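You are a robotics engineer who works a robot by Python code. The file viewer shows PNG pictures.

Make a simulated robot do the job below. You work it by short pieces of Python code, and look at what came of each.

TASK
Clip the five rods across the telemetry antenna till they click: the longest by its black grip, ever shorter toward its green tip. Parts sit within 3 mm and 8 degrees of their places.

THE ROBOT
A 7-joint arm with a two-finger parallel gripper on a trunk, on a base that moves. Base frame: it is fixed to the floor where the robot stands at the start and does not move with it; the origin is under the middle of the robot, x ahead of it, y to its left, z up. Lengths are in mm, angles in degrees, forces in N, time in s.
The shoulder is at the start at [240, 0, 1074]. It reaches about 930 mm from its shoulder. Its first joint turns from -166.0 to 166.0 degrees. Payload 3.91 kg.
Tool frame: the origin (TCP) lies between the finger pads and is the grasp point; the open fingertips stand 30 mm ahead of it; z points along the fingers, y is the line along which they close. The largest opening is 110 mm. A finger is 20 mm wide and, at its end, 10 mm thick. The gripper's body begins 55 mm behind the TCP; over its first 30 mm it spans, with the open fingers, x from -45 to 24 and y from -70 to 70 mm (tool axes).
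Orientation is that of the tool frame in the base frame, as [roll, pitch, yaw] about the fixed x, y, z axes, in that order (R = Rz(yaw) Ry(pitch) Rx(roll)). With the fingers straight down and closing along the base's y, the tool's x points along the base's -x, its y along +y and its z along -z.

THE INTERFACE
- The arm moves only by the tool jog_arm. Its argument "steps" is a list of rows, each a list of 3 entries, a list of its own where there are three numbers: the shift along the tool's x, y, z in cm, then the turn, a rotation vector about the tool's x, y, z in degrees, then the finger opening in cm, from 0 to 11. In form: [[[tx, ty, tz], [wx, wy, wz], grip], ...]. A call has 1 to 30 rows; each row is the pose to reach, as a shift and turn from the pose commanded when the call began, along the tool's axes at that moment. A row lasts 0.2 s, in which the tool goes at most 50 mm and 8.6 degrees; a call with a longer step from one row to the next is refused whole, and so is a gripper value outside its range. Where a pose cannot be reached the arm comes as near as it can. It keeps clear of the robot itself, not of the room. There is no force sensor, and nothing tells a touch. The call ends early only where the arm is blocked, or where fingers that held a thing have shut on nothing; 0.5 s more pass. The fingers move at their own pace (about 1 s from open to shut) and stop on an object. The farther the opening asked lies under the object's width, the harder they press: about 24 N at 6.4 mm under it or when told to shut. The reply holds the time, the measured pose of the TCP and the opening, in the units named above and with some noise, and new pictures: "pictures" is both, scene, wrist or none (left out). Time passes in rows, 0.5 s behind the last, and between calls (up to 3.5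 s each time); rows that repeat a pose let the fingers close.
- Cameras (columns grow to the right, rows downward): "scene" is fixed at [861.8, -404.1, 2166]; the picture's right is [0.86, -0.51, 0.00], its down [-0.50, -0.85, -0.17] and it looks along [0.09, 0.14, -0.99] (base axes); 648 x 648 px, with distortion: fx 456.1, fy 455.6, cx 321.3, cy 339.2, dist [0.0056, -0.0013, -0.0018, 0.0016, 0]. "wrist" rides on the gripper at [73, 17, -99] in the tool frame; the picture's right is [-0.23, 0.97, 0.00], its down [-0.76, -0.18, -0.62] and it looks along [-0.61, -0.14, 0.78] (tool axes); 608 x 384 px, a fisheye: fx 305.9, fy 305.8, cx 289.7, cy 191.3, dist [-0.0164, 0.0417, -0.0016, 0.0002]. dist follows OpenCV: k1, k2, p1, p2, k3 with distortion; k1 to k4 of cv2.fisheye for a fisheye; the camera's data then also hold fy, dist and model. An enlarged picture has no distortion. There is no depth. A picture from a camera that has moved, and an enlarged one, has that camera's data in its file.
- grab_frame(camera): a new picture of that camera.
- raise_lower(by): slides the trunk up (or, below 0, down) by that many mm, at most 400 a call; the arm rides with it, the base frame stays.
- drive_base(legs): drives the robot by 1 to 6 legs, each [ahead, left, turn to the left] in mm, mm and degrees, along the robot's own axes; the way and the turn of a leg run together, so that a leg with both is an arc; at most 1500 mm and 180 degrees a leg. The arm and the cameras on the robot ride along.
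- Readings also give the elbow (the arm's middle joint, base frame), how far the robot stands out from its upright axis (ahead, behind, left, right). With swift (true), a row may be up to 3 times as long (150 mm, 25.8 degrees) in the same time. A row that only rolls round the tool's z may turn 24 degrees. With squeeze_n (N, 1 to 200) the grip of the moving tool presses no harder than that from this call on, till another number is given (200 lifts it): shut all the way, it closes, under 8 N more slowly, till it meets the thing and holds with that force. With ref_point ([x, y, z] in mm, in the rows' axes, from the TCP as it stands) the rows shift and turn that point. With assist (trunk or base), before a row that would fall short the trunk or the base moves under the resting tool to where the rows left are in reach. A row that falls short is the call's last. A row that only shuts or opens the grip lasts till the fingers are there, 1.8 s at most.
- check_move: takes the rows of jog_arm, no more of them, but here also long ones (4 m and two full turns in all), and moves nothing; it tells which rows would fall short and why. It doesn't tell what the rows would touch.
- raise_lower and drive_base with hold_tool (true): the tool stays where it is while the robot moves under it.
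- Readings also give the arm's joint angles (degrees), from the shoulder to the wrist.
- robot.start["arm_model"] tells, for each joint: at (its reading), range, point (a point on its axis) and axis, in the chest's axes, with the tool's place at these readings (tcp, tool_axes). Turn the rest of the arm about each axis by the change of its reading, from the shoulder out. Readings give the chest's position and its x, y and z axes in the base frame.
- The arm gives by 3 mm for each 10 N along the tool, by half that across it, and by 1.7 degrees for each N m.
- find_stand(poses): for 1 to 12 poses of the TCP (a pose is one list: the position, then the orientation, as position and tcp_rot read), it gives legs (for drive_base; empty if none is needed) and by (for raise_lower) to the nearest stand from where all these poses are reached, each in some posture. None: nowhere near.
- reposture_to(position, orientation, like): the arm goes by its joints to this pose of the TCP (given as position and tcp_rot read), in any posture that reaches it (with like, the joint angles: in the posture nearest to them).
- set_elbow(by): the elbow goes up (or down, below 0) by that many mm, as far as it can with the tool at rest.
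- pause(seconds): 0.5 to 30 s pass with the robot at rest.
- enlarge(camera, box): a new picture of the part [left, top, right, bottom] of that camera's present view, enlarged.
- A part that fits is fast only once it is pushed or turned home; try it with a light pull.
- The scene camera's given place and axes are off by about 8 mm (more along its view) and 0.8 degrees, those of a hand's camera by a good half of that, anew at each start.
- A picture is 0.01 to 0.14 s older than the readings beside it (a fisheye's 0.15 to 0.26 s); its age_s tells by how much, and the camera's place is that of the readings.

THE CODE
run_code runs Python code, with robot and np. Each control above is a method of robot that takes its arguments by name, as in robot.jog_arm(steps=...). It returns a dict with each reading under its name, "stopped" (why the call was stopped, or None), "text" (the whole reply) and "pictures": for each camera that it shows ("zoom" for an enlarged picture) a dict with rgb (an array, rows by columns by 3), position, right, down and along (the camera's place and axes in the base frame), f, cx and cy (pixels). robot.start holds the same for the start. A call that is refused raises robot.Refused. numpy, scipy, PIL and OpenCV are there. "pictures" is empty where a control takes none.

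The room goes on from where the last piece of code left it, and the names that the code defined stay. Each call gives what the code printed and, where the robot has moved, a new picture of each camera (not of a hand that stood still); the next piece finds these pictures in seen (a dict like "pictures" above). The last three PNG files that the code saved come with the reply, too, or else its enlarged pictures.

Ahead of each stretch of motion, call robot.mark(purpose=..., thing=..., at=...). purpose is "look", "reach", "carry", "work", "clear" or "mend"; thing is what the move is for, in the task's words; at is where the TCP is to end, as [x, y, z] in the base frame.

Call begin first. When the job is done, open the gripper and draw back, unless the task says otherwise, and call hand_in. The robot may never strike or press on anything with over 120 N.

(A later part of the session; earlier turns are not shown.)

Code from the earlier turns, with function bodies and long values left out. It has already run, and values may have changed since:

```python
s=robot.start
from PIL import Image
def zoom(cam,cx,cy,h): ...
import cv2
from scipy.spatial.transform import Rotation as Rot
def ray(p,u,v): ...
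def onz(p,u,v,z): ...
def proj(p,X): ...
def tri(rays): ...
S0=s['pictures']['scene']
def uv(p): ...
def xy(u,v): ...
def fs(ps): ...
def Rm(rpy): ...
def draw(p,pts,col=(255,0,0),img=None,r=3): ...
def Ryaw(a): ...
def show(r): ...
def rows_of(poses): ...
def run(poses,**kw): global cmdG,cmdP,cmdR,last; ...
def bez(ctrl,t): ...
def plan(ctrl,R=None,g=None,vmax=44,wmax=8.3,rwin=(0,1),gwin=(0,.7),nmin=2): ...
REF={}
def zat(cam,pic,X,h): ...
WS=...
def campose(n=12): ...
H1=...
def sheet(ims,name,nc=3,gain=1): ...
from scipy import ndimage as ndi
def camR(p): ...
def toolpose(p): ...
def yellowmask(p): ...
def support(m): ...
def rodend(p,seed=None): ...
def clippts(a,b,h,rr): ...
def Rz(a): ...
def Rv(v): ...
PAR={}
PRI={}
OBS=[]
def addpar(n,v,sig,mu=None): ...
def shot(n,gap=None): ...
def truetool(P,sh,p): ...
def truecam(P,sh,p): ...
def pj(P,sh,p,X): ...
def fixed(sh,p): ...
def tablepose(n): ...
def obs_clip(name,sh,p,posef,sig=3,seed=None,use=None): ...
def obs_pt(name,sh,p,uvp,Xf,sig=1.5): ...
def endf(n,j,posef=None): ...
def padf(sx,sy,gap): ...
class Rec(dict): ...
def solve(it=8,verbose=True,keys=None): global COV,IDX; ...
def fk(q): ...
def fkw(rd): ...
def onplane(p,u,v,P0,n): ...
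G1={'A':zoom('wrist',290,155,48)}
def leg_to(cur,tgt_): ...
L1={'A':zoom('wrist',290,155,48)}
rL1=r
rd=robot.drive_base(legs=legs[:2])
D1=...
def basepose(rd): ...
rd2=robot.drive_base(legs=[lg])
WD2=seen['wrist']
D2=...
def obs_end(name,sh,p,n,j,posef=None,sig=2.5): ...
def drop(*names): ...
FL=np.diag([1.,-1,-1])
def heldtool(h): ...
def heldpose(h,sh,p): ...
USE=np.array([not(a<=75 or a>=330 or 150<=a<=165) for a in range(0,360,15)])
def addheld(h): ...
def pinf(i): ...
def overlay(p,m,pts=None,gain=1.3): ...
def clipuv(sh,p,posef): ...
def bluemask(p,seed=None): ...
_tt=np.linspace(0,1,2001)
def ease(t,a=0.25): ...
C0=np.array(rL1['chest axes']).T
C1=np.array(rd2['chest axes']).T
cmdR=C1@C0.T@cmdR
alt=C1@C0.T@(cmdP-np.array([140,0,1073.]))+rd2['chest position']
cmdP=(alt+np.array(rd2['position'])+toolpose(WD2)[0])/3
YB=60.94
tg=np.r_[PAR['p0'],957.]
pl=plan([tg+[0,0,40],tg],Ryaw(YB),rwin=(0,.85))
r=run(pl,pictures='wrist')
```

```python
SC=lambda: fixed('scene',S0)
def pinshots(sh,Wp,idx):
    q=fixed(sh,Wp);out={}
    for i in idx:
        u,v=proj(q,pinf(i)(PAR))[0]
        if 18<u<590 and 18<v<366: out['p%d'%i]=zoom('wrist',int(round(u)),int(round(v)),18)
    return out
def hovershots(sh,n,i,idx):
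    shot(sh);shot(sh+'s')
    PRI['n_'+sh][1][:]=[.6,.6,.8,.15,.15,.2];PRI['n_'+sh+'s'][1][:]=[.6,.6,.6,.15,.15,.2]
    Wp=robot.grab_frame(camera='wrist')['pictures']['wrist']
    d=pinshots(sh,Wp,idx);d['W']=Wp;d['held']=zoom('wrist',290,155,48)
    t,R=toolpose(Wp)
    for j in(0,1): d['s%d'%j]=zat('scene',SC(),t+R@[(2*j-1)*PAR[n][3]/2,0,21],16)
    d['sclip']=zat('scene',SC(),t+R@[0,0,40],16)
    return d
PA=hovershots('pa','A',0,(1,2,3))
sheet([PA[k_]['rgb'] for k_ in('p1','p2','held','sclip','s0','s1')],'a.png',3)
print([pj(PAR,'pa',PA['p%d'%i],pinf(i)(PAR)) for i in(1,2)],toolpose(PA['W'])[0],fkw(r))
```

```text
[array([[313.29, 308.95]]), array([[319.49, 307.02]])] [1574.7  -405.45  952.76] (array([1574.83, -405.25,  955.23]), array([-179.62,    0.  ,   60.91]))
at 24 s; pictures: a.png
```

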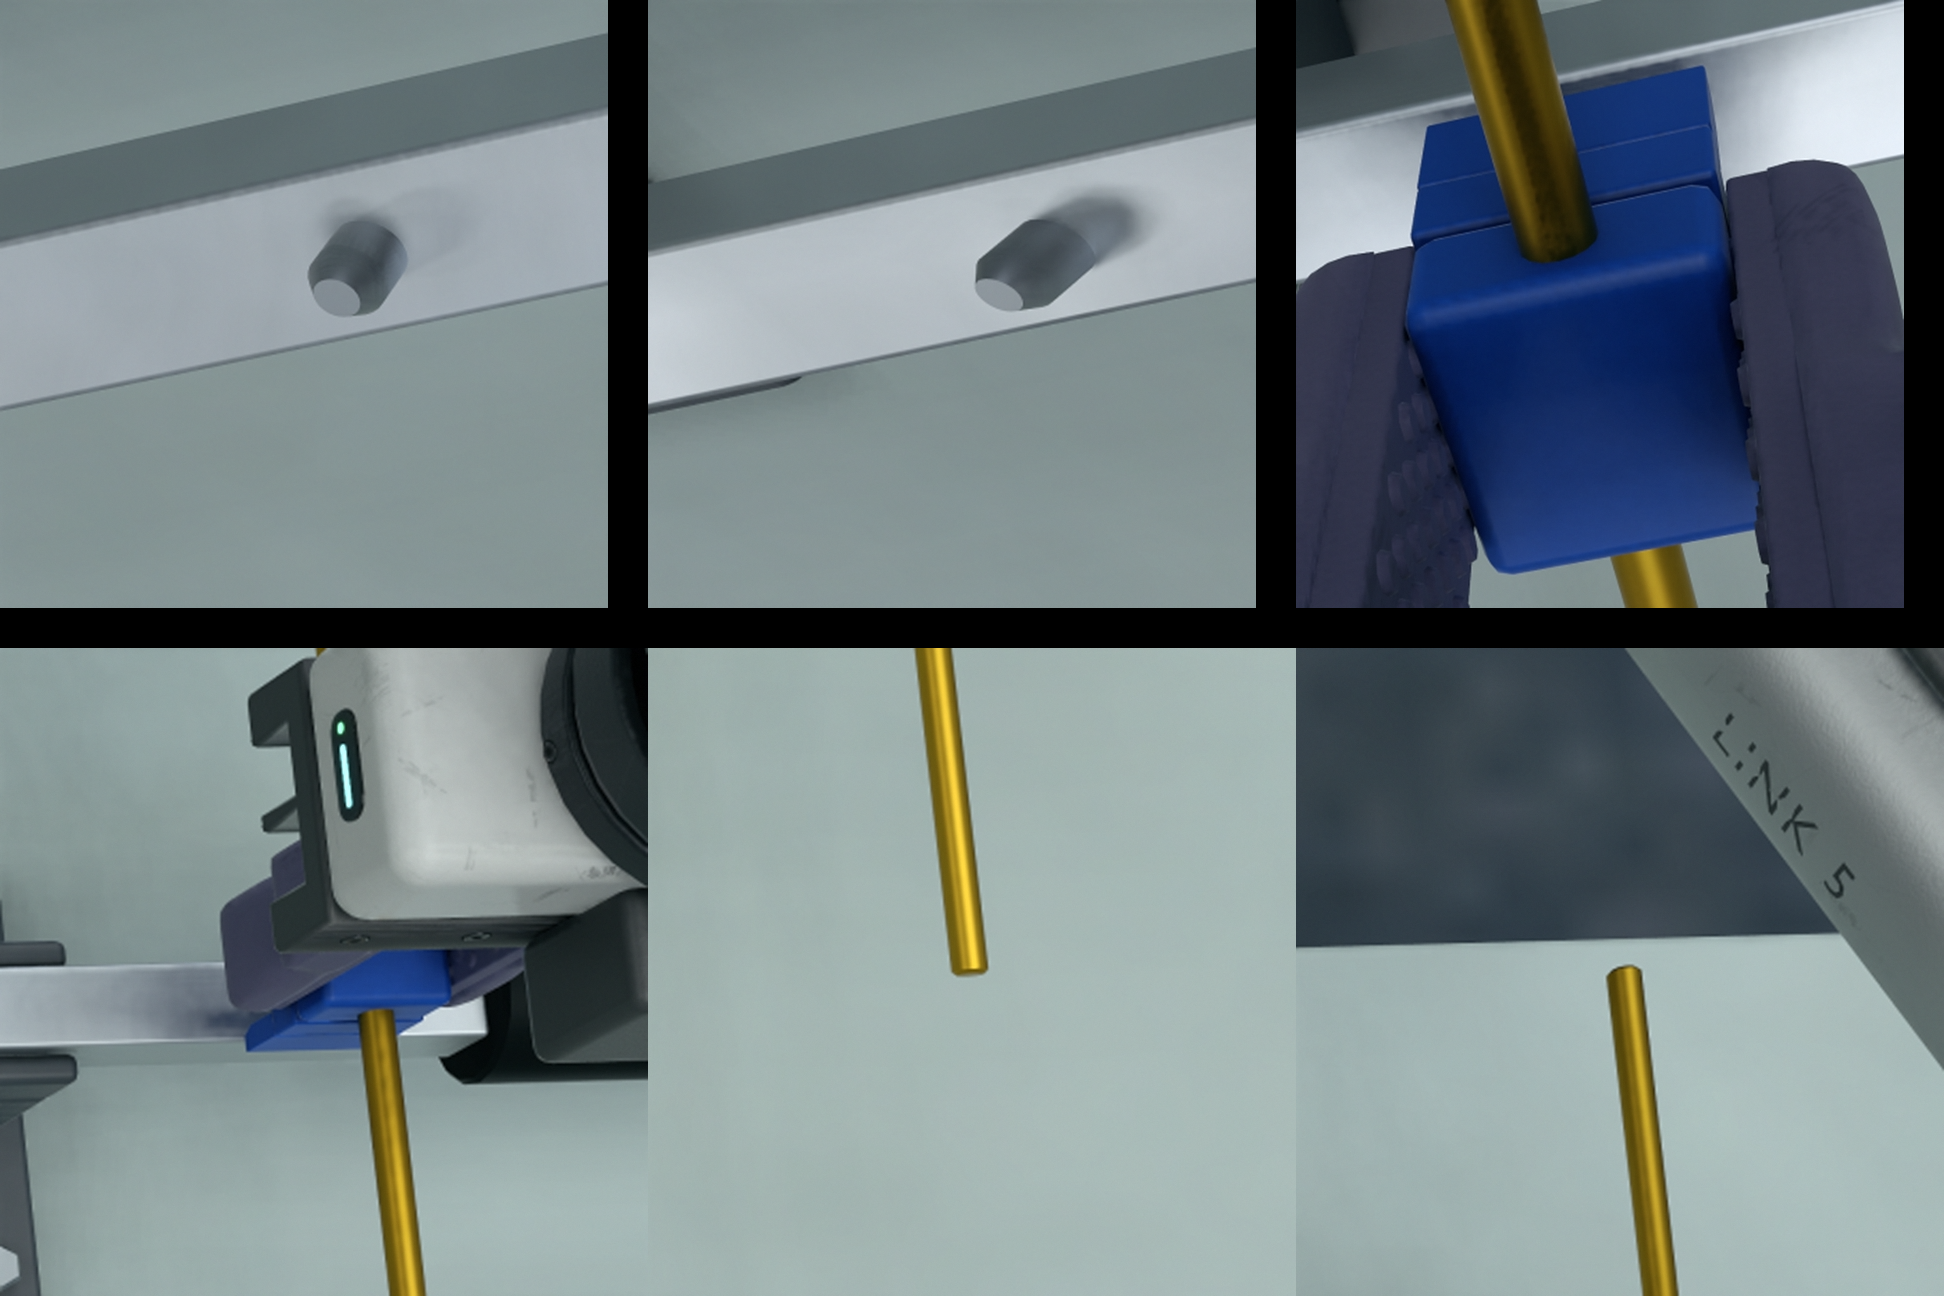

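```python
def obs_read(sh,p,rd):
    a=np.array(rd['position']);b,e=fkw(rd);Rr=Rm(e)
    def f(P):
        t,R=truetool(P,sh,p);return np.r_[(t-a)/.8,(t-b)/.8,Rot.from_matrix(R@Rr.T).as_rotvec(degrees=True)/.15]
    OBS.append((sh+'rd',f))
for n in('pa','g1','s0'): PRI['n_'+n][1][:3]=0.8
for n in('d1','d2'): PRI['n_'+n][1][2]=0.8
for n in('d1s','d2s'): PRI['n_'+n][1][:3]=0.9
obs_read('pa',PA['W'],r);obs_read('s0',WS['A'],s);obs_read('d1s',D1['A'],rd);obs_read('d2s',D2['A'],rd2);obs_read('l1s',L1['A'],rL1)
obs_pt('pap1','pa',PA['p1'],(336.3,297.3),pinf(1),1.5);obs_pt('pap2','pa',PA['p2'],(998.7-648,294.7),pinf(2),1.5)
for j in(0,1): obs_end('pas%d'%j,'scene',PA['s%d'%j],'A',j,heldpose('hA','pa',PA['W']))
addpar('boom',[7,15],[3,1])  # pin height, boom width
def boomline(P,side,low):
    a,b=pinf(0)(P),pinf(4)(P);d=(a-b)/np.linalg.norm(a-b);n=np.array([-d[1],d[0],0])
    return a+n*side*P['boom'][1]/2-[0,0,P['boom'][0]+low*P['boom'][1]],d
def obs_edge(name,sh,p,pts,side,low,sig=0.2):
    def f(P):
        o,R=truecam(P,sh,p);a,d=boomline(P,side,low);out=[]
        for u,v in pts:
            n=np.cross(R@[(u-p['cx'])/p['f'],(v-p['cy'])/p['f'],1],d);out.append((a-o)@n/np.linalg.norm(n)/sig)
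        return np.array(out)
    OBS.append((name,f))
obs_edge('pae1','pa',PA['p1'],[(0,410),(607,285)],-1,0);obs_edge('pae2','pa',PA['p1'],[(0,243),(607,111)],1,0);obs_edge('pae3','pa',PA['p1'],[(0,169),(607,33)],1,1)
obs_edge('pae4','pa',PA['held'],[(607,157)],-1,0)
obs_edge('d2e1','d2',D2['p3'],[(0,333),(607,554)],-1,0)
g2=lambda u,v:(174+(u-.5)/2,174+(v-.5)/2)
obs_edge('se1','scene',REF['pin0'],[g2(0,224),g2(599,207)],1,0);obs_edge('se2','scene',REF['pin0'],[g2(0,381),g2(599,364)],-1,0)
obs_edge('se3','scene',REF['pin4'],[g2(0,231),g2(599,214)],1,0);obs_edge('se4','scene',REF['pin4'],[g2(0,389),g2(599,372)],-1,0)
solve(verbose=False,keys=['sc','wc','zt','dim','hA','zp','boom','p0','p1','p2','p3','p4','n_pa','A'])
def report(h,sh,p,i):
    def g(P):
        t,R=heldpose(h,sh,p)(P);c=t+R@[0,0,10.9];return Rz(YB).T@(c-(pinf(i)(P)-[0,0,P['boom'][0]]))
    e=g(PAR);J=np.zeros((3,len(COV)))
    for n in(h,'n_'+sh,'p%d'%i,'zp','boom'):
        for j in range(len(PAR[n])):
            PAR[n][j]+=1e-4;J[:,IDX[n].start+j]=(g(PAR)-e)/1e-4;PAR[n][j]-=1e-4
    t,R=heldpose(h,sh,p)(PAR);w_=Rot.from_matrix(Rz(YB).T@R).as_rotvec(degrees=True)
    print('clip seat offset (across, along, up)',e,'+-',np.sqrt(np.diag(J@COV@J.T)),'rot',w_,'tool',truetool(PAR,sh,p)[0],'cmd',cmdP)
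    return Rz(YB)@e,Rz(YB)@w_
e,w_=report('hA','pa',PA['W'],0)
```

```text
sc [-4.67 -1.08  1.91 -0.06  0.1   0.05] +- [1.84 2.77 1.19 0.12 0.08 0.04]
wc [ 0.15 -2.64 -3.76  0.52 -0.06  0.14] +- [0.21 0.48 0.73 0.09 0.07 0.06]
zt [819.3] +- [0.88]
dim [25.77 23.77 30.74  1.76 24.81] +- [0.19 0.17 0.27 0.24 0.2 ]
hA [-0.48 -0.07 45.56 -0.06 -0.24 -0.  ] +- [0.27 0.11 0.82 0.14 0.21 0.09]
zp [901.25] +- [0.88]
boom [ 7.32 15.31] +- [0.24 0.1 ]
p0 [1575.92 -405.75] +- [0.52 0.5 ]
p1 [1492.86 -359.51] +- [0.43 0.45]
p2 [1409.9  -313.43] +- [0.4  0.42]
p3 [1313.67 -260.02] +- [0.35 0.38]
p4 [1208.7  -201.72] +- [0.32 0.33]
n_pa [ 0.32 -0.03  1.37  0.04  0.08 -0.1 ] +- [0.42 0.4  0.39 0.09 0.09 0.07]
A [ 699.62    0.08 -119.31  349.65] +- [0.34 0.31 0.07 0.36]
{}
clip seat offset (across, along, up) [-0.62  1.23 25.54] +- [0.15 0.24 0.34] rot [ 0.32  0.22 -0.02] tool [1575.02 -405.48  954.13] cmd [1574.61 -405.2   957.  ]
at 24 s; pictures: none, as the robot has not moved
```

```python
seat=cmdP-e;Rs=Rv(-w_*0.7)@cmdR
robot.mark(purpose='work',thing='longest rod',at=[*PAR['p0'].round(1).tolist(),928.6])
pl=[(seat+[0,0,dz],Rs,0.0) for dz in(21,15,9,4,0,-3,-5.5,-7,-7.5)]
r=run(pl,pictures='wrist')
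PB=hovershots('pb','A',0,(1,2))
sheet([PB[k_]['rgb'] for k_ in('p1','p2','held','sclip','s0','s1')],'a.png',3)
print([pj(PAR,'pb',PB['p%d'%i],pinf(i)(PAR)) for i in(1,2)],toolpose(PB['W'])[0],fkw(r))
```

```text
{'stopped': None, 'time_s': 26.2, 'position': [1576.4, -406.3, 928.8], 'tcp_rot': [179.8, 0.0, 61.0], 'finger_gap': 23.2, 'joint angles': [-95.7, 93.2, 84.9, 70.9, -91.2, -95.8, 24.5], 'elbow': [1570.5, -45.6, 1095.0], 'robot x, y, heading': [1370.4, 336.5, -119.1], 'chest position': [1300.9, 216.8, 1073.2]}
cmd [1575.98 -405.26  923.96] err [ 0.42 -1.04  4.84] [-0.13  0.1   0.04]
[array([[309.95, 304.25]]), array([[316.15, 298.01]])] [1575.5  -406.89  926.76] (array([1575.24, -405.76,  929.71]), array([179.79,   0.02,  60.97]))
at 26 s; pictures: scene, wrist, a.png
```

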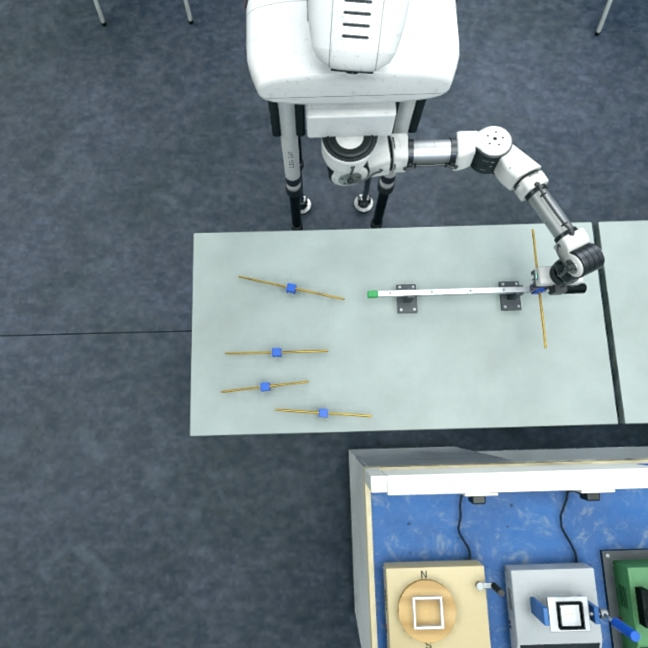

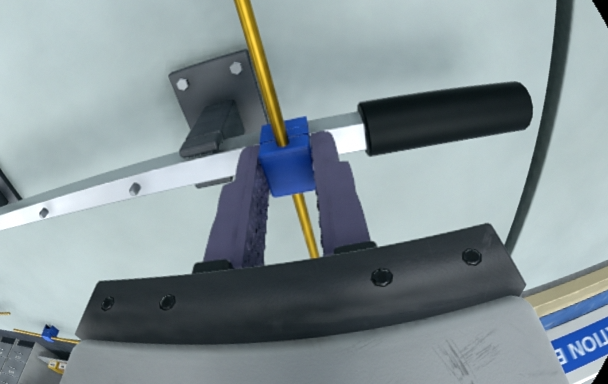

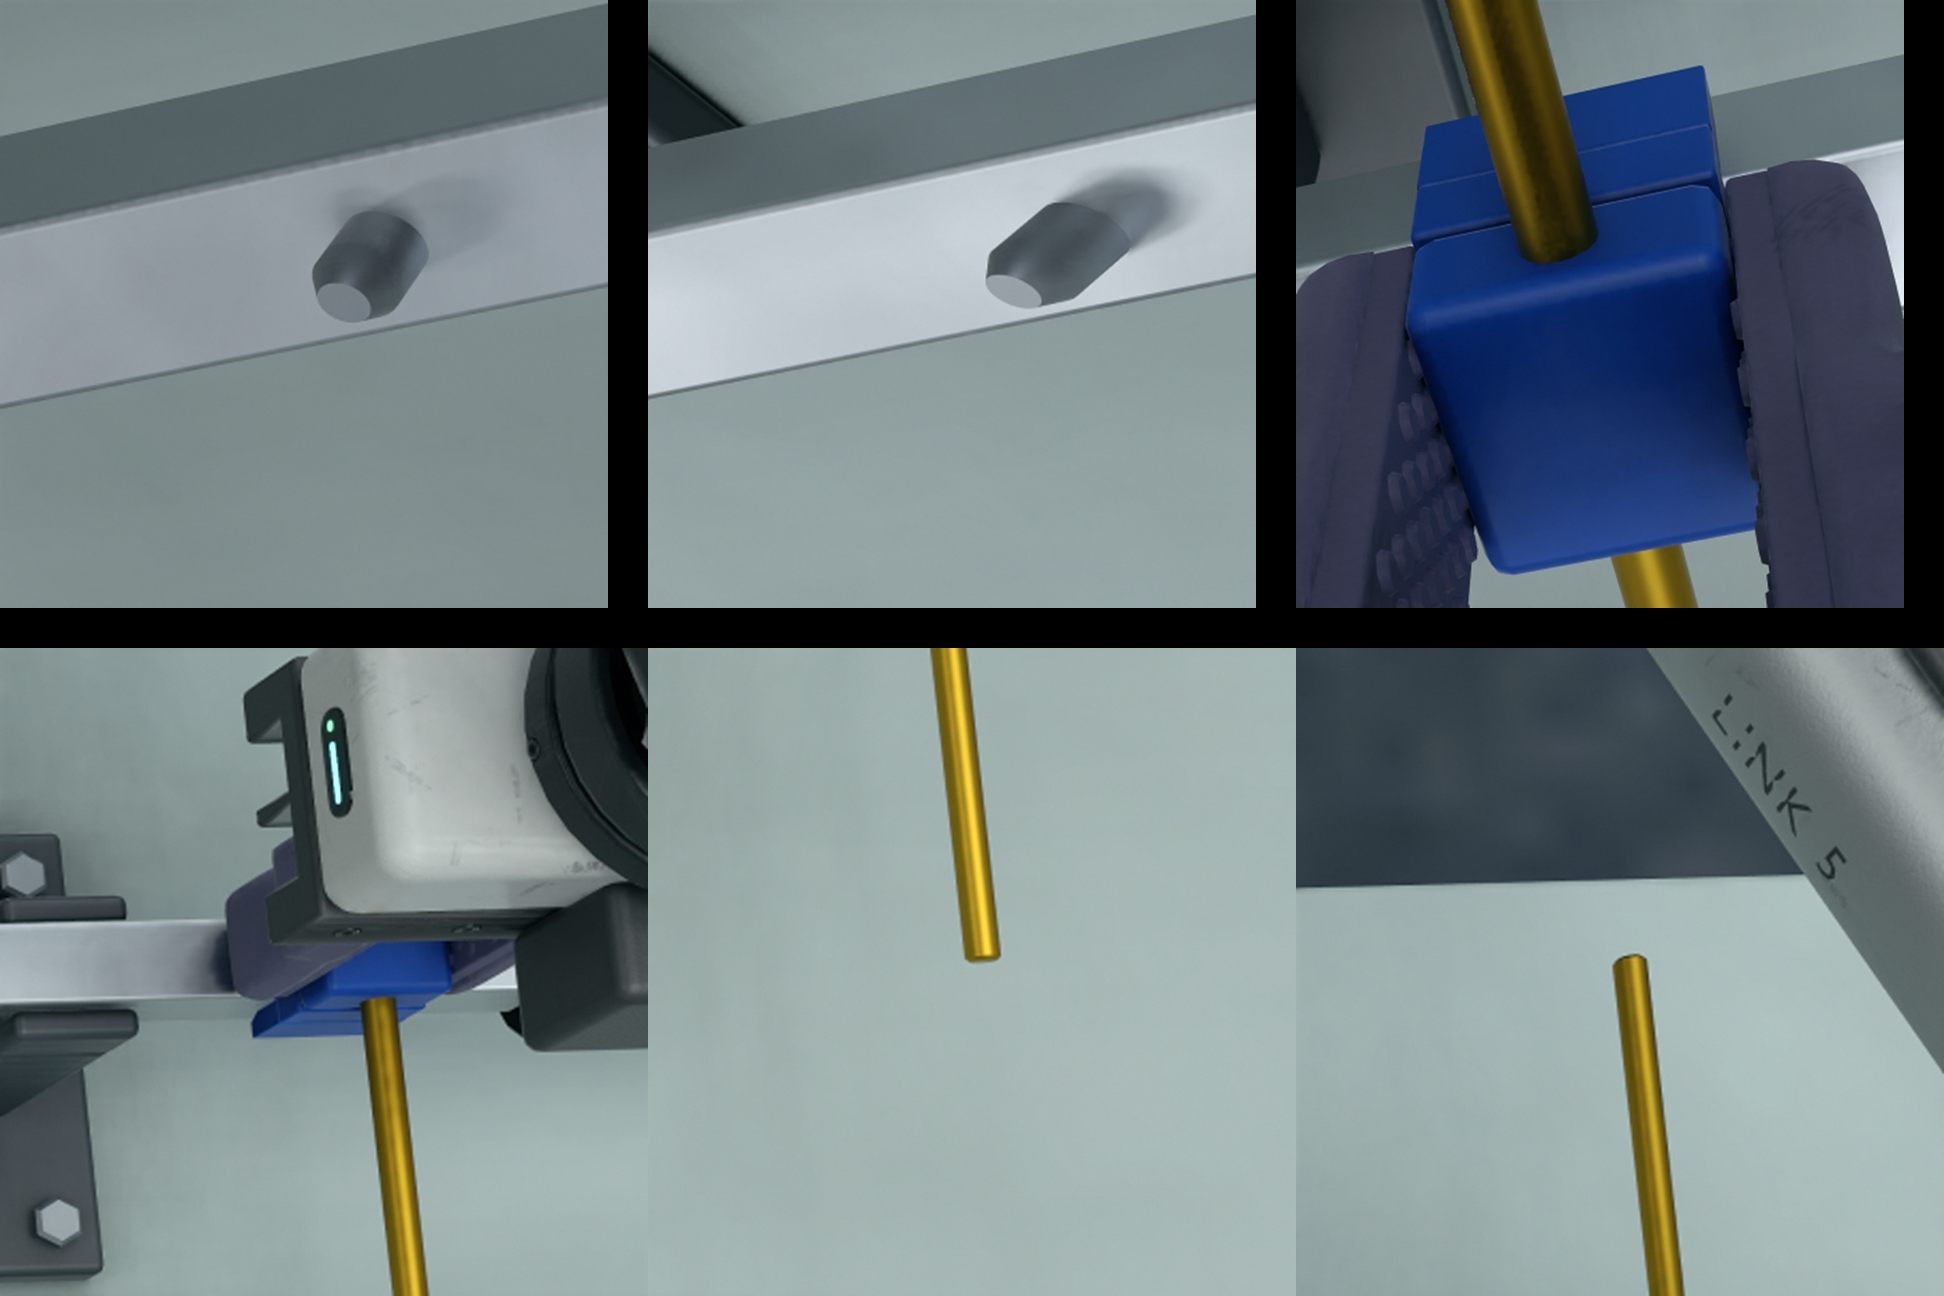

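```python
PRI['n_pb'][1][:3]=[.8,.8,1.5];PRI['n_pa'][1][:3]=[.8,.8,1.5]
obs_read('pb',PB['W'],r)
obs_pt('pbp1','pb',PB['p1'],(343.5,302),pinf(1),1.5);obs_pt('pbp2','pb',PB['p2'],(1013.5-648,291.3),pinf(2),1.5)
for j in(0,1): obs_end('pbs%d'%j,'scene',PB['s%d'%j],'A',j,heldpose('hA','pb',PB['W']))
solve(verbose=False,keys=['hA','zp','boom','p0'])
report('hA','pb',PB['W'],0)
```

```text
hA [-0.51 -0.08 45.61 -0.06 -0.16  0.01] +- [0.26 0.11 0.81 0.14 0.2  0.08]
zp [901.36] +- [0.85]
boom [ 7.33 15.3 ] +- [0.24 0.1 ]
p0 [1575.68 -406.2 ] +- [0.42 0.41]
{}
clip seat offset (across, along, up) [-0.02 -0.09  0.45] +- [0.16 0.23 0.37] rot [-0.36  0.13 -0.02] tool [1575.88 -405.81  929.19] cmd [1575.98 -405.26  923.96]
at 26 s; pictures: none, as the robot has not moved
```

```python
robot.mark(purpose='work',thing='longest rod',at=[*PAR['p0'].round(1).tolist(),929.5])
pl=[(seat+[0,0,dz],Rs,0.0) for dz in(-2,2,3)]
r=run(pl,pictures='wrist')
PCk=hovershots('pc','A',0,(1,2))
def pintop(p,guess,rad=90):
    # bright flat top disc nearest to the guess
    g=cv2.GaussianBlur(p['rgb'].astype(np.float32).mean(2),(0,0),1.0)
    gy,gx=np.gradient(g);flat=np.hypot(gx,gy)<1.3
    lab,n=ndi.label(ndi.binary_opening(flat,iterations=1));best=None
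    for i in range(1,n+1):
        m=ndi.binary_fill_holes(lab==i) if (lab==i).sum()>150 else None
        if m is None or m.sum()>6000: continue
        c=np.array(ndi.center_of_mass(m))[::-1]
        if np.linalg.norm(c-guess)>rad: continue
        cnt=max(cv2.findContours(m.astype(np.uint8),0,1)[0],key=len);(_,_),(a,b),_=cv2.fitEllipse(cnt)
        sc=abs(cv2.contourArea(cnt)/(np.pi*a*b/4)-1)*20+g[m].std()
        if best is None or sc<best[0]: best=(sc,c)
    return best
for d,sh in((PB,'pb'),(PCk,'pc')):
    for i in(1,2): print(sh,i,pintop(d['p%d'%i],pj(PAR,sh,d['p%d'%i],pinf(i)(PAR))[0]))
sheet([PCk[k_]['rgb'] for k_ in('p1','p2','held')]+[PB[k_]['rgb'] for k_ in('p1','p2','held')],'a.png',3)
```

```text
{'stopped': None, 'time_s': 27.0, 'position': [1576.4, -406.3, 928.8], 'tcp_rot': [179.9, 0.0, 61.0], 'finger_gap': 23.2, 'joint angles': [-95.8, 93.3, 84.7, 71.1, -91.2, -96.0, 24.4], 'elbow': [1569.0, -47.0, 1095.7], 'robot x, y, heading': [1370.4, 336.5, -119.1], 'chest position': [1301.3, 216.9, 1073.2]}
cmd [1575.98 -405.26  934.46] err [ 0.42 -1.04 -5.66] [-0.08  0.18  0.04]
pb 1 (np.float32(0.67205775), array([343.49, 302.43]))
pb 2 (np.float32(0.49301186), array([364.95, 291.19]))
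pc 1 (np.float32(0.71369326), array([343.38, 293.92]))
pc 2 (np.float32(0.49303323), array([366.15, 280.79]))
at 27 s; pictures: scene, wrist, a.png
```

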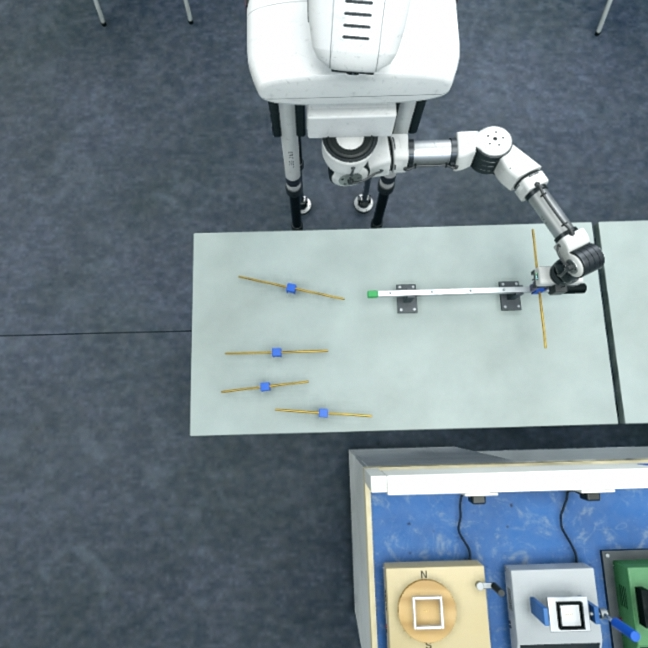

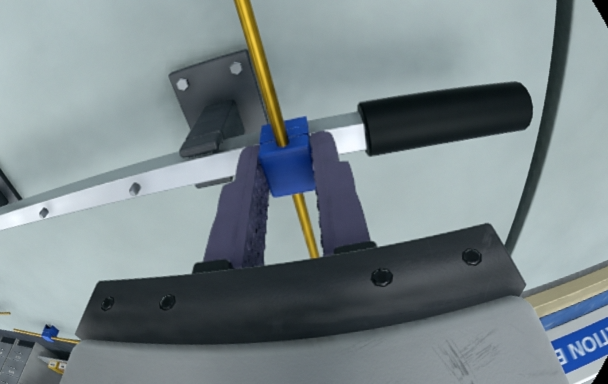

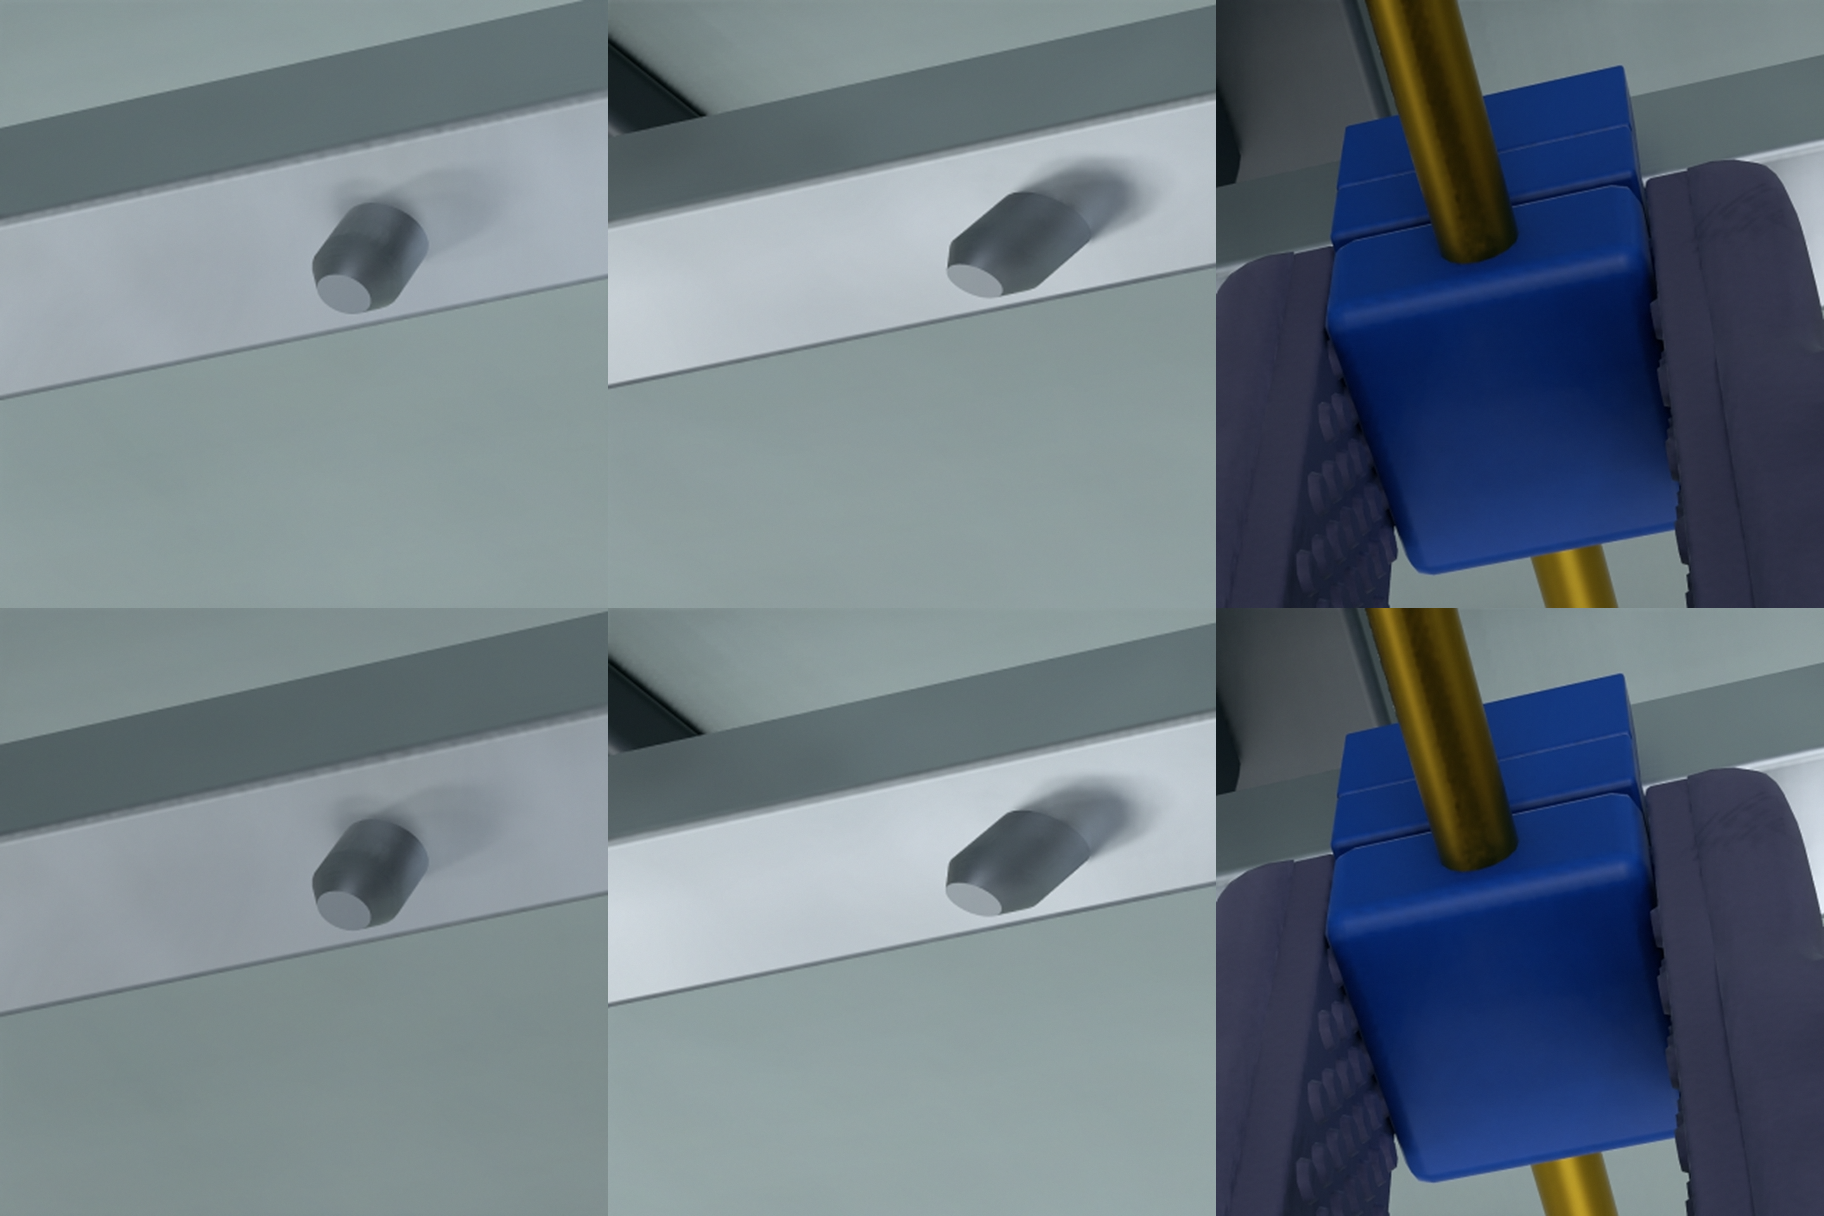

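```python
NAME=dict(A='longest rod',B='second-longest rod',C='middle rod',D='second-shortest rod',E='shortest rod')
def plan_reach(n,off):
    tg=np.r_[PAR[n][:2],865.]+off
    return tg,plan([cmdP+[0,0,60],cmdP+[0,0,100],tg+[0,0,170],tg+[0,0,90],tg],Ryaw(PAR[n][2]),4.6,vmax=48,rwin=(0.12,0.85))
def release(n):
    robot.mark(purpose='clear',thing=NAME[n],at=(seat+[0,0,35]).round(1).tolist())
    return run([(seat,Rs,0.0),(seat,Rs,4.6)])
release('A')
tg,pl=plan_reach('B',[0,0,1])
print(len(pl),np.array([np.r_[uv(p[0]),p[0][2],Rot.from_matrix(p[1]).as_euler('xyz',degrees=True)[2]] for p in pl]))
ck=robot.check_move(steps=rows_of(pl));print(ck['text'])
if ck['text'].startswith('every') and last['finger_gap']>40:
    robot.mark(purpose='reach',thing=NAME['B'],at=tg.round(1).tolist())
    r=run(pl,pictures='wrist')
    GB=zoom('wrist',290,155,48)
```

```text
{'stopped': None, 'time_s': 27.9, 'position': [1576.5, -406.4, 929.1], 'tcp_rot': [179.9, 0.0, 61.0], 'finger_gap': 46.2, 'joint angles': [-95.7, 93.2, 84.6, 71.0, -91.1, -96.0, 24.4], 'elbow': [1569.0, -47.0, 1095.7], 'robot x, y, heading': [1370.5, 336.5, -119.1], 'chest position': [1301.2, 217.2, 1073.6]}
cmd [1575.98 -405.26  931.46] err [ 0.52 -1.14 -2.36] [-0.08  0.18  0.04]
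25 [[1008.85  229.78  936.18   60.96]
 [1007.12  229.69  950.07   60.96]
 [ 993.76  228.97  968.73   60.96]
 [ 964.63  227.42  983.17   59.27]
 [ 923.98  225.25  993.43   54.25]
 [ 877.94  222.8  1000.25   46.99]
 [ 831.59  220.33 1004.45   39.68]
 [ 785.1   217.85 1006.85   32.37]
 [ 738.56  215.36 1007.84   25.05]
 [ 692.01  212.88 1007.58   17.74]
 [ 645.49  210.4  1006.13   10.43]
 [ 599.02  207.92 1003.47    3.12]
 [ 552.64  205.45  999.47   -4.2 ]
 [ 506.43  202.98  993.89  -11.51]
 [ 460.55  200.54  986.31  -18.82]
 [ 416.26  198.18  976.25  -26.1 ]
 [ 375.93  196.02  963.2   -32.76]
 [ 342.16  194.22  946.55  -37.97]
 [ 318.12  192.94  926.05  -41.28]
 [ 306.08  192.3   904.32  -42.81]
 [ 302.55  192.11  886.6   -43.14]
 [ 301.95  192.08  874.96  -43.14]
 [ 301.89  192.08  868.71  -43.14]
 [ 301.89  192.08  866.34  -43.14]
 [ 301.89  192.08  866.    -43.14]]
every row is in reach
{'stopped': None, 'time_s': 33.3, 'position': [977.7, -28.9, 866.5], 'tcp_rot': [179.8, 0.1, -43.0], 'finger_gap': 46.2, 'joint angles': [-38.0, 100.5, 94.4, 139.0, -93.5, -79.1, 3.6], 'elbow': [1272.8, -225.6, 1138.5], 'robot x, y, heading': [1370.4, 336.5, -119.1], 'chest position': [1302.2, 215.7, 1073.7]}
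cmd [976.24 -29.   866.  ] err [1.46 0.1  0.5 ] [-0.08  0.21  0.14]
at 33 s; pictures: scene, wrist, 152_zoom.png
```

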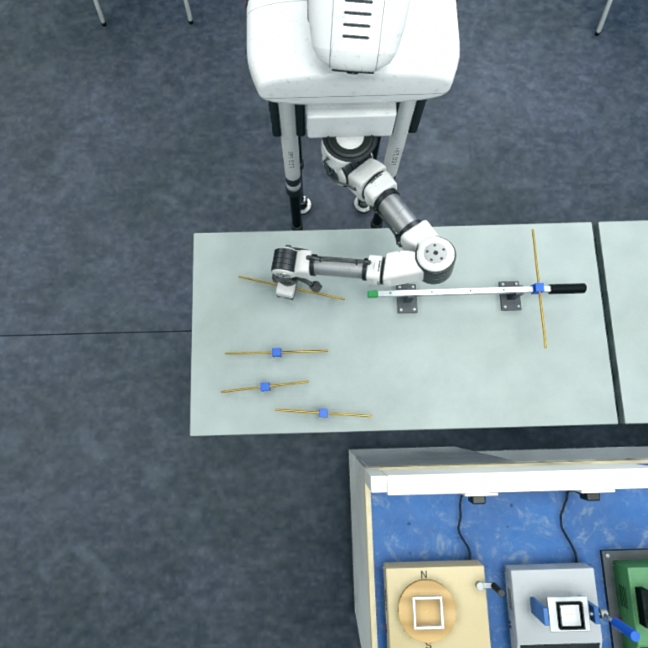

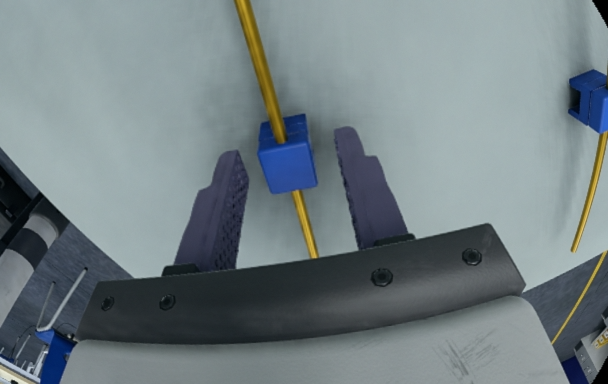

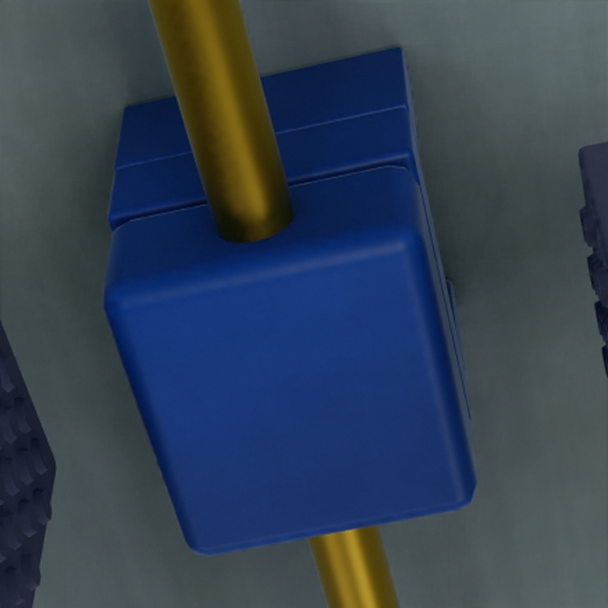

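```python
def graspcheck(n,G,rd_):
    sh='g'+n;shot(sh);PRI['n_'+sh][1][:]=[.9,.9,1.3,.15,.15,.2];obs_read(sh,G,rd_)
    obs_clip(sh,sh,G,tablepose(n),sig=2);solve(verbose=False,keys=['zt',n,'n_'+sh])
    t,R=truetool(PAR,sh,G);a,B=tablepose(n)(PAR)
    h=np.r_[R.T@(a-t),Rot.from_matrix(R.T@B@FL).as_rotvec(degrees=True)];print('clip in tool',h);return h
hB=graspcheck('B',GB,r)
def plan_carry(i,h,off):
    Rt=Ryaw(YB);tg=np.r_[PAR['p%d'%i],PAR['zp'][0]+8+h[2]]-Rt@[h[0],0,0]+off
    return tg,plan([cmdP+[0,0,90],cmdP+[0,0,170],tg+[0,0,70],tg+[0,0,45],tg],Rt,0.0,vmax=48,rwin=(0.13,0.88),gwin=(-1,0))
def clearance(pl,n,placed):
    # least distance of the carried rod and clip to rods on the table, rods on the boom, the boom and the shoulder
    obs=[np.linspace(np.r_[xy(525,231),893],np.r_[xy(1150,231),893],120)]
    for m in 'ABCDE':
        if m in placed:
            c=np.r_[PAR['p%d'%'ABCDE'.index(m)],908];d=Rz(YB)[:,0]*PAR[m][3]/2;obs.append(np.linspace(c-d,c+d,60))
        elif m!=n: obs.append(np.linspace(endf(m,0)(PAR),endf(m,1)(PAR),60))
    obs=np.vstack(obs);out=[];sho=[]
    for P,R,g in pl:
        X=np.vstack([np.linspace([-PAR[n][3]/2,0,21],[PAR[n][3]/2,0,21],60),[[13,0,46],[-13,0,46],[0,12,46],[0,-12,46]]])@R.T+P
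        out.append(np.linalg.norm(X[:,None]-obs,axis=2).min());sho.append(np.linalg.norm(X-[1253,129,1074],axis=1).min())
    print(np.round(out),'shoulder',round(min(sho)))
tg,pl=plan_carry(1,hB,[0,0,2])
print(len(pl),tg);clearance(pl,'B','A');print(robot.check_move(steps=rows_of(pl))['text'])
Image.fromarray(zat('scene',SC(),[*PAR['p0'],900],14)['rgb']).save('a.png')
```

```text
zt [819.07] +- [0.83]
B [976.71 -29.21 -43.17 325.62] +- [0.26 0.27 0.06 0.45]
n_gB [-0.95  0.43  0.18  0.05  0.04  0.08] +- [0.31 0.33 0.36 0.1  0.1  0.11]
{}
clip in tool [ 0.49 -0.38 46.87  0.13  0.15  0.15]
22 [1492.42 -360.73  957.88]
[78. 70. 59. 45. 55. 76. 81. 63. 66. 69. 71. 72. 71. 70. 66. 61. 53. 42. 30. 22. 19. 19.] shoulder 294
every row is in reach
at 33 s; pictures: scene, wrist, a.png
```

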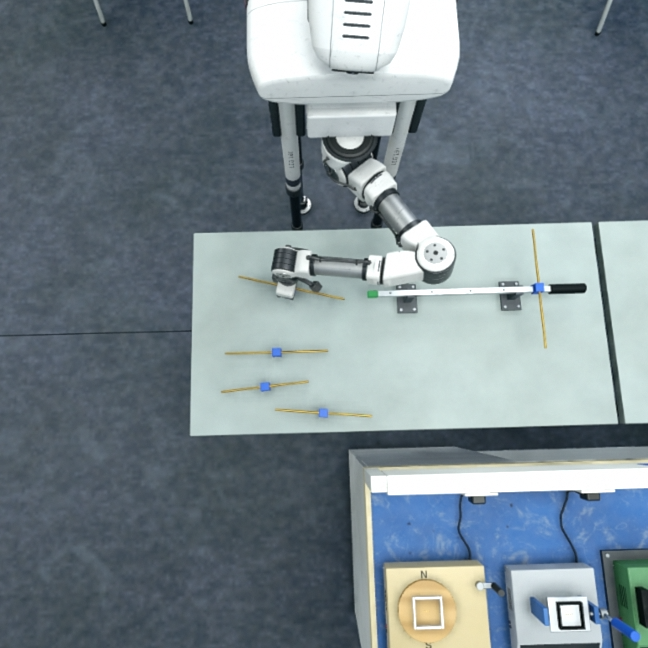

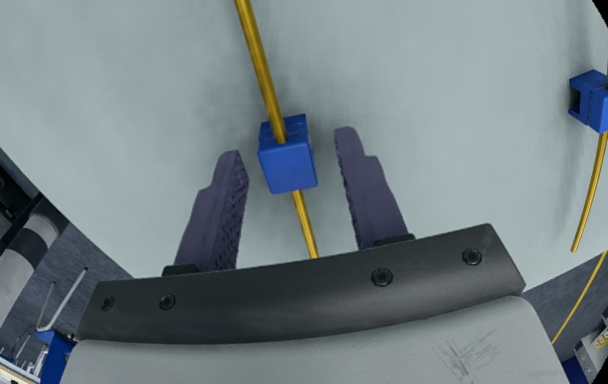

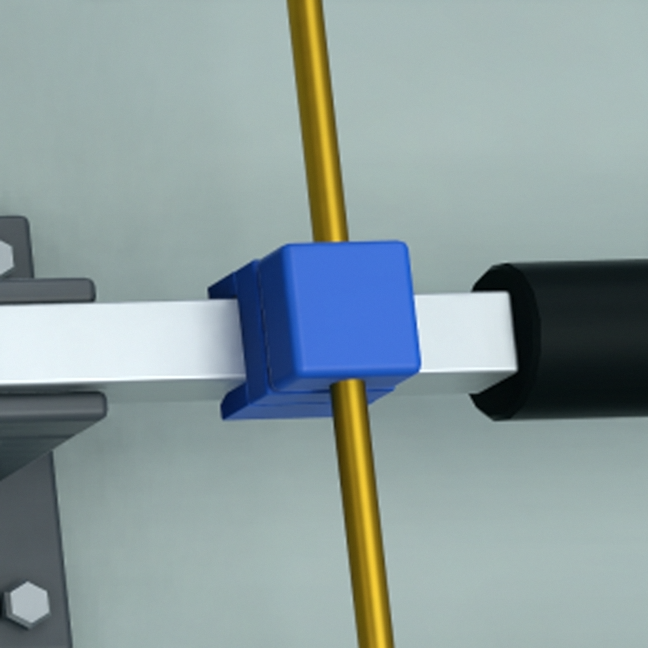

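```python
def grab_and_carry(n,i,h,off):
    robot.mark(purpose='reach',thing=NAME[n],at=cmdP.round(1).tolist())
    r=run([(cmdP,cmdR,0.0)])
    assert 21<r['finger_gap']<25
    tg,pl=plan_carry(i,h,off)
    robot.mark(purpose='carry',thing=NAME[n],at=[*PAR['p%d'%i].round(1).tolist(),round(883.5+h[2],1)])
    return run(pl,pictures='wrist')
def measure(sh,n,i,idx,rd_,h=None,hn=None):
    hn=hn or 'h'+n
    d=hovershots(sh,n,i,idx);PRI['n_'+sh][1][:3]=[.9,.9,1.5];obs_read(sh,d['W'],rd_)
    if h is not None:
        addpar(hn,[h[0],-0.05,h[2],0,h[4],0],[1,.15,.6,.15,.5,.15]);obs_clip(sh+'held','tool',d['held'],heldtool(hn),use=USE,sig=2)
    ims=[]
    for j in idx:
        if 'p%d'%j not in d: continue
        p=d['p%d'%j];b=pintop(p,pj(PAR,sh,p,pinf(j)(PAR))[0]);im=p['rgb'].copy()
        if b is not None and b[0]<2:
            obs_pt(sh+'p%d'%j,sh,p,b[1],pinf(j),1.5);cv2.circle(im,tuple(int(round(x)) for x in b[1]),3,(255,0,0),-1)
        print('pin',j,b);ims.append(im)
    for j in(0,1):
        ims.append(d['s%d'%j]['rgb'])
        try:
            obs_end(sh+'s%d'%j,'scene',d['s%d'%j],n,j,heldpose(hn,sh,d['W']))
            if np.abs(OBS[-1][1](PAR)).max()>12: OBS.pop();print('end',j,'hidden')
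        except Exception as ex: print('end',j,'not seen')
    solve(verbose=False,keys=[hn,'p%d'%i,'n_'+sh,n])
    ims+=[overlay(d['held'],None,clipuv('tool',d['held'],heldtool(hn)),1.0),d['sclip']['rgb']]
    sheet(ims,'a.png',3)
    return d,report(hn,sh,d['W'],i)
r=grab_and_carry('B',1,hB,[0,0,2])
QB,(e,w_)=measure('qB','B',1,(2,3),r,hB)
```

```text
{'stopped': None, 'time_s': 34.3, 'position': [977.7, -28.8, 866.5], 'tcp_rot': [179.8, 0.1, -43.0], 'finger_gap': 23.2, 'joint angles': [-38.0, 100.5, 94.4, 139.0, -93.5, -79.1, 3.6], 'elbow': [1272.8, -225.6, 1138.5], 'robot x, y, heading': [1370.4, 336.5, -119.1], 'chest position': [1302.2, 215.7, 1073.7]}
cmd [976.24 -29.   866.  ] err [1.46 0.2  0.5 ] [-0.08  0.21  0.14]
{'stopped': None, 'time_s': 39.0, 'position': [1493.3, -363.1, 955.8], 'tcp_rot': [-179.7, 0.0, 60.7], 'finger_gap': 23.2, 'joint angles': [-101.3, 97.0, 84.2, 91.3, -97.5, -95.7, 9.4], 'elbow': [1583.2, -14.0, 1122.3], 'robot x, y, heading': [1370.4, 336.5, -119.1], 'chest position': [1302.2, 215.7, 1073.5]}
cmd [1492.42 -360.73  957.88] err [ 0.88 -2.37 -2.08] [ 0.15  0.26 -0.24]
pin 2 (np.float32(0.5066644), array([326.24, 281.58]))
pin 3 (np.float32(0.61612), array([349.63, 274.45]))
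hB [-0.47 -0.1  46.8  -0.04  0.09  0.06] +- [0.22 0.09 0.48 0.14 0.26 0.1 ]
p1 [1492.85 -360.35] +- [0.3  0.29]
n_qB [-1.1  -0.36  1.92  0.04  0.1  -0.03] +- [0.31 0.28 0.35 0.1  0.09 0.07]
B [976.73 -29.23 -43.17 325.6 ] +- [0.26 0.26 0.06 0.39]
{}
clip seat offset (across, along, up) [-1.89 -0.67 26.13] +- [0.17 0.18 0.38] rot [ 0.28 -0.17 -0.31] tool [1493.   -362.1   955.56] cmd [1492.42 -360.73  957.88]
at 39 s; pictures: scene, wrist, a.png
```

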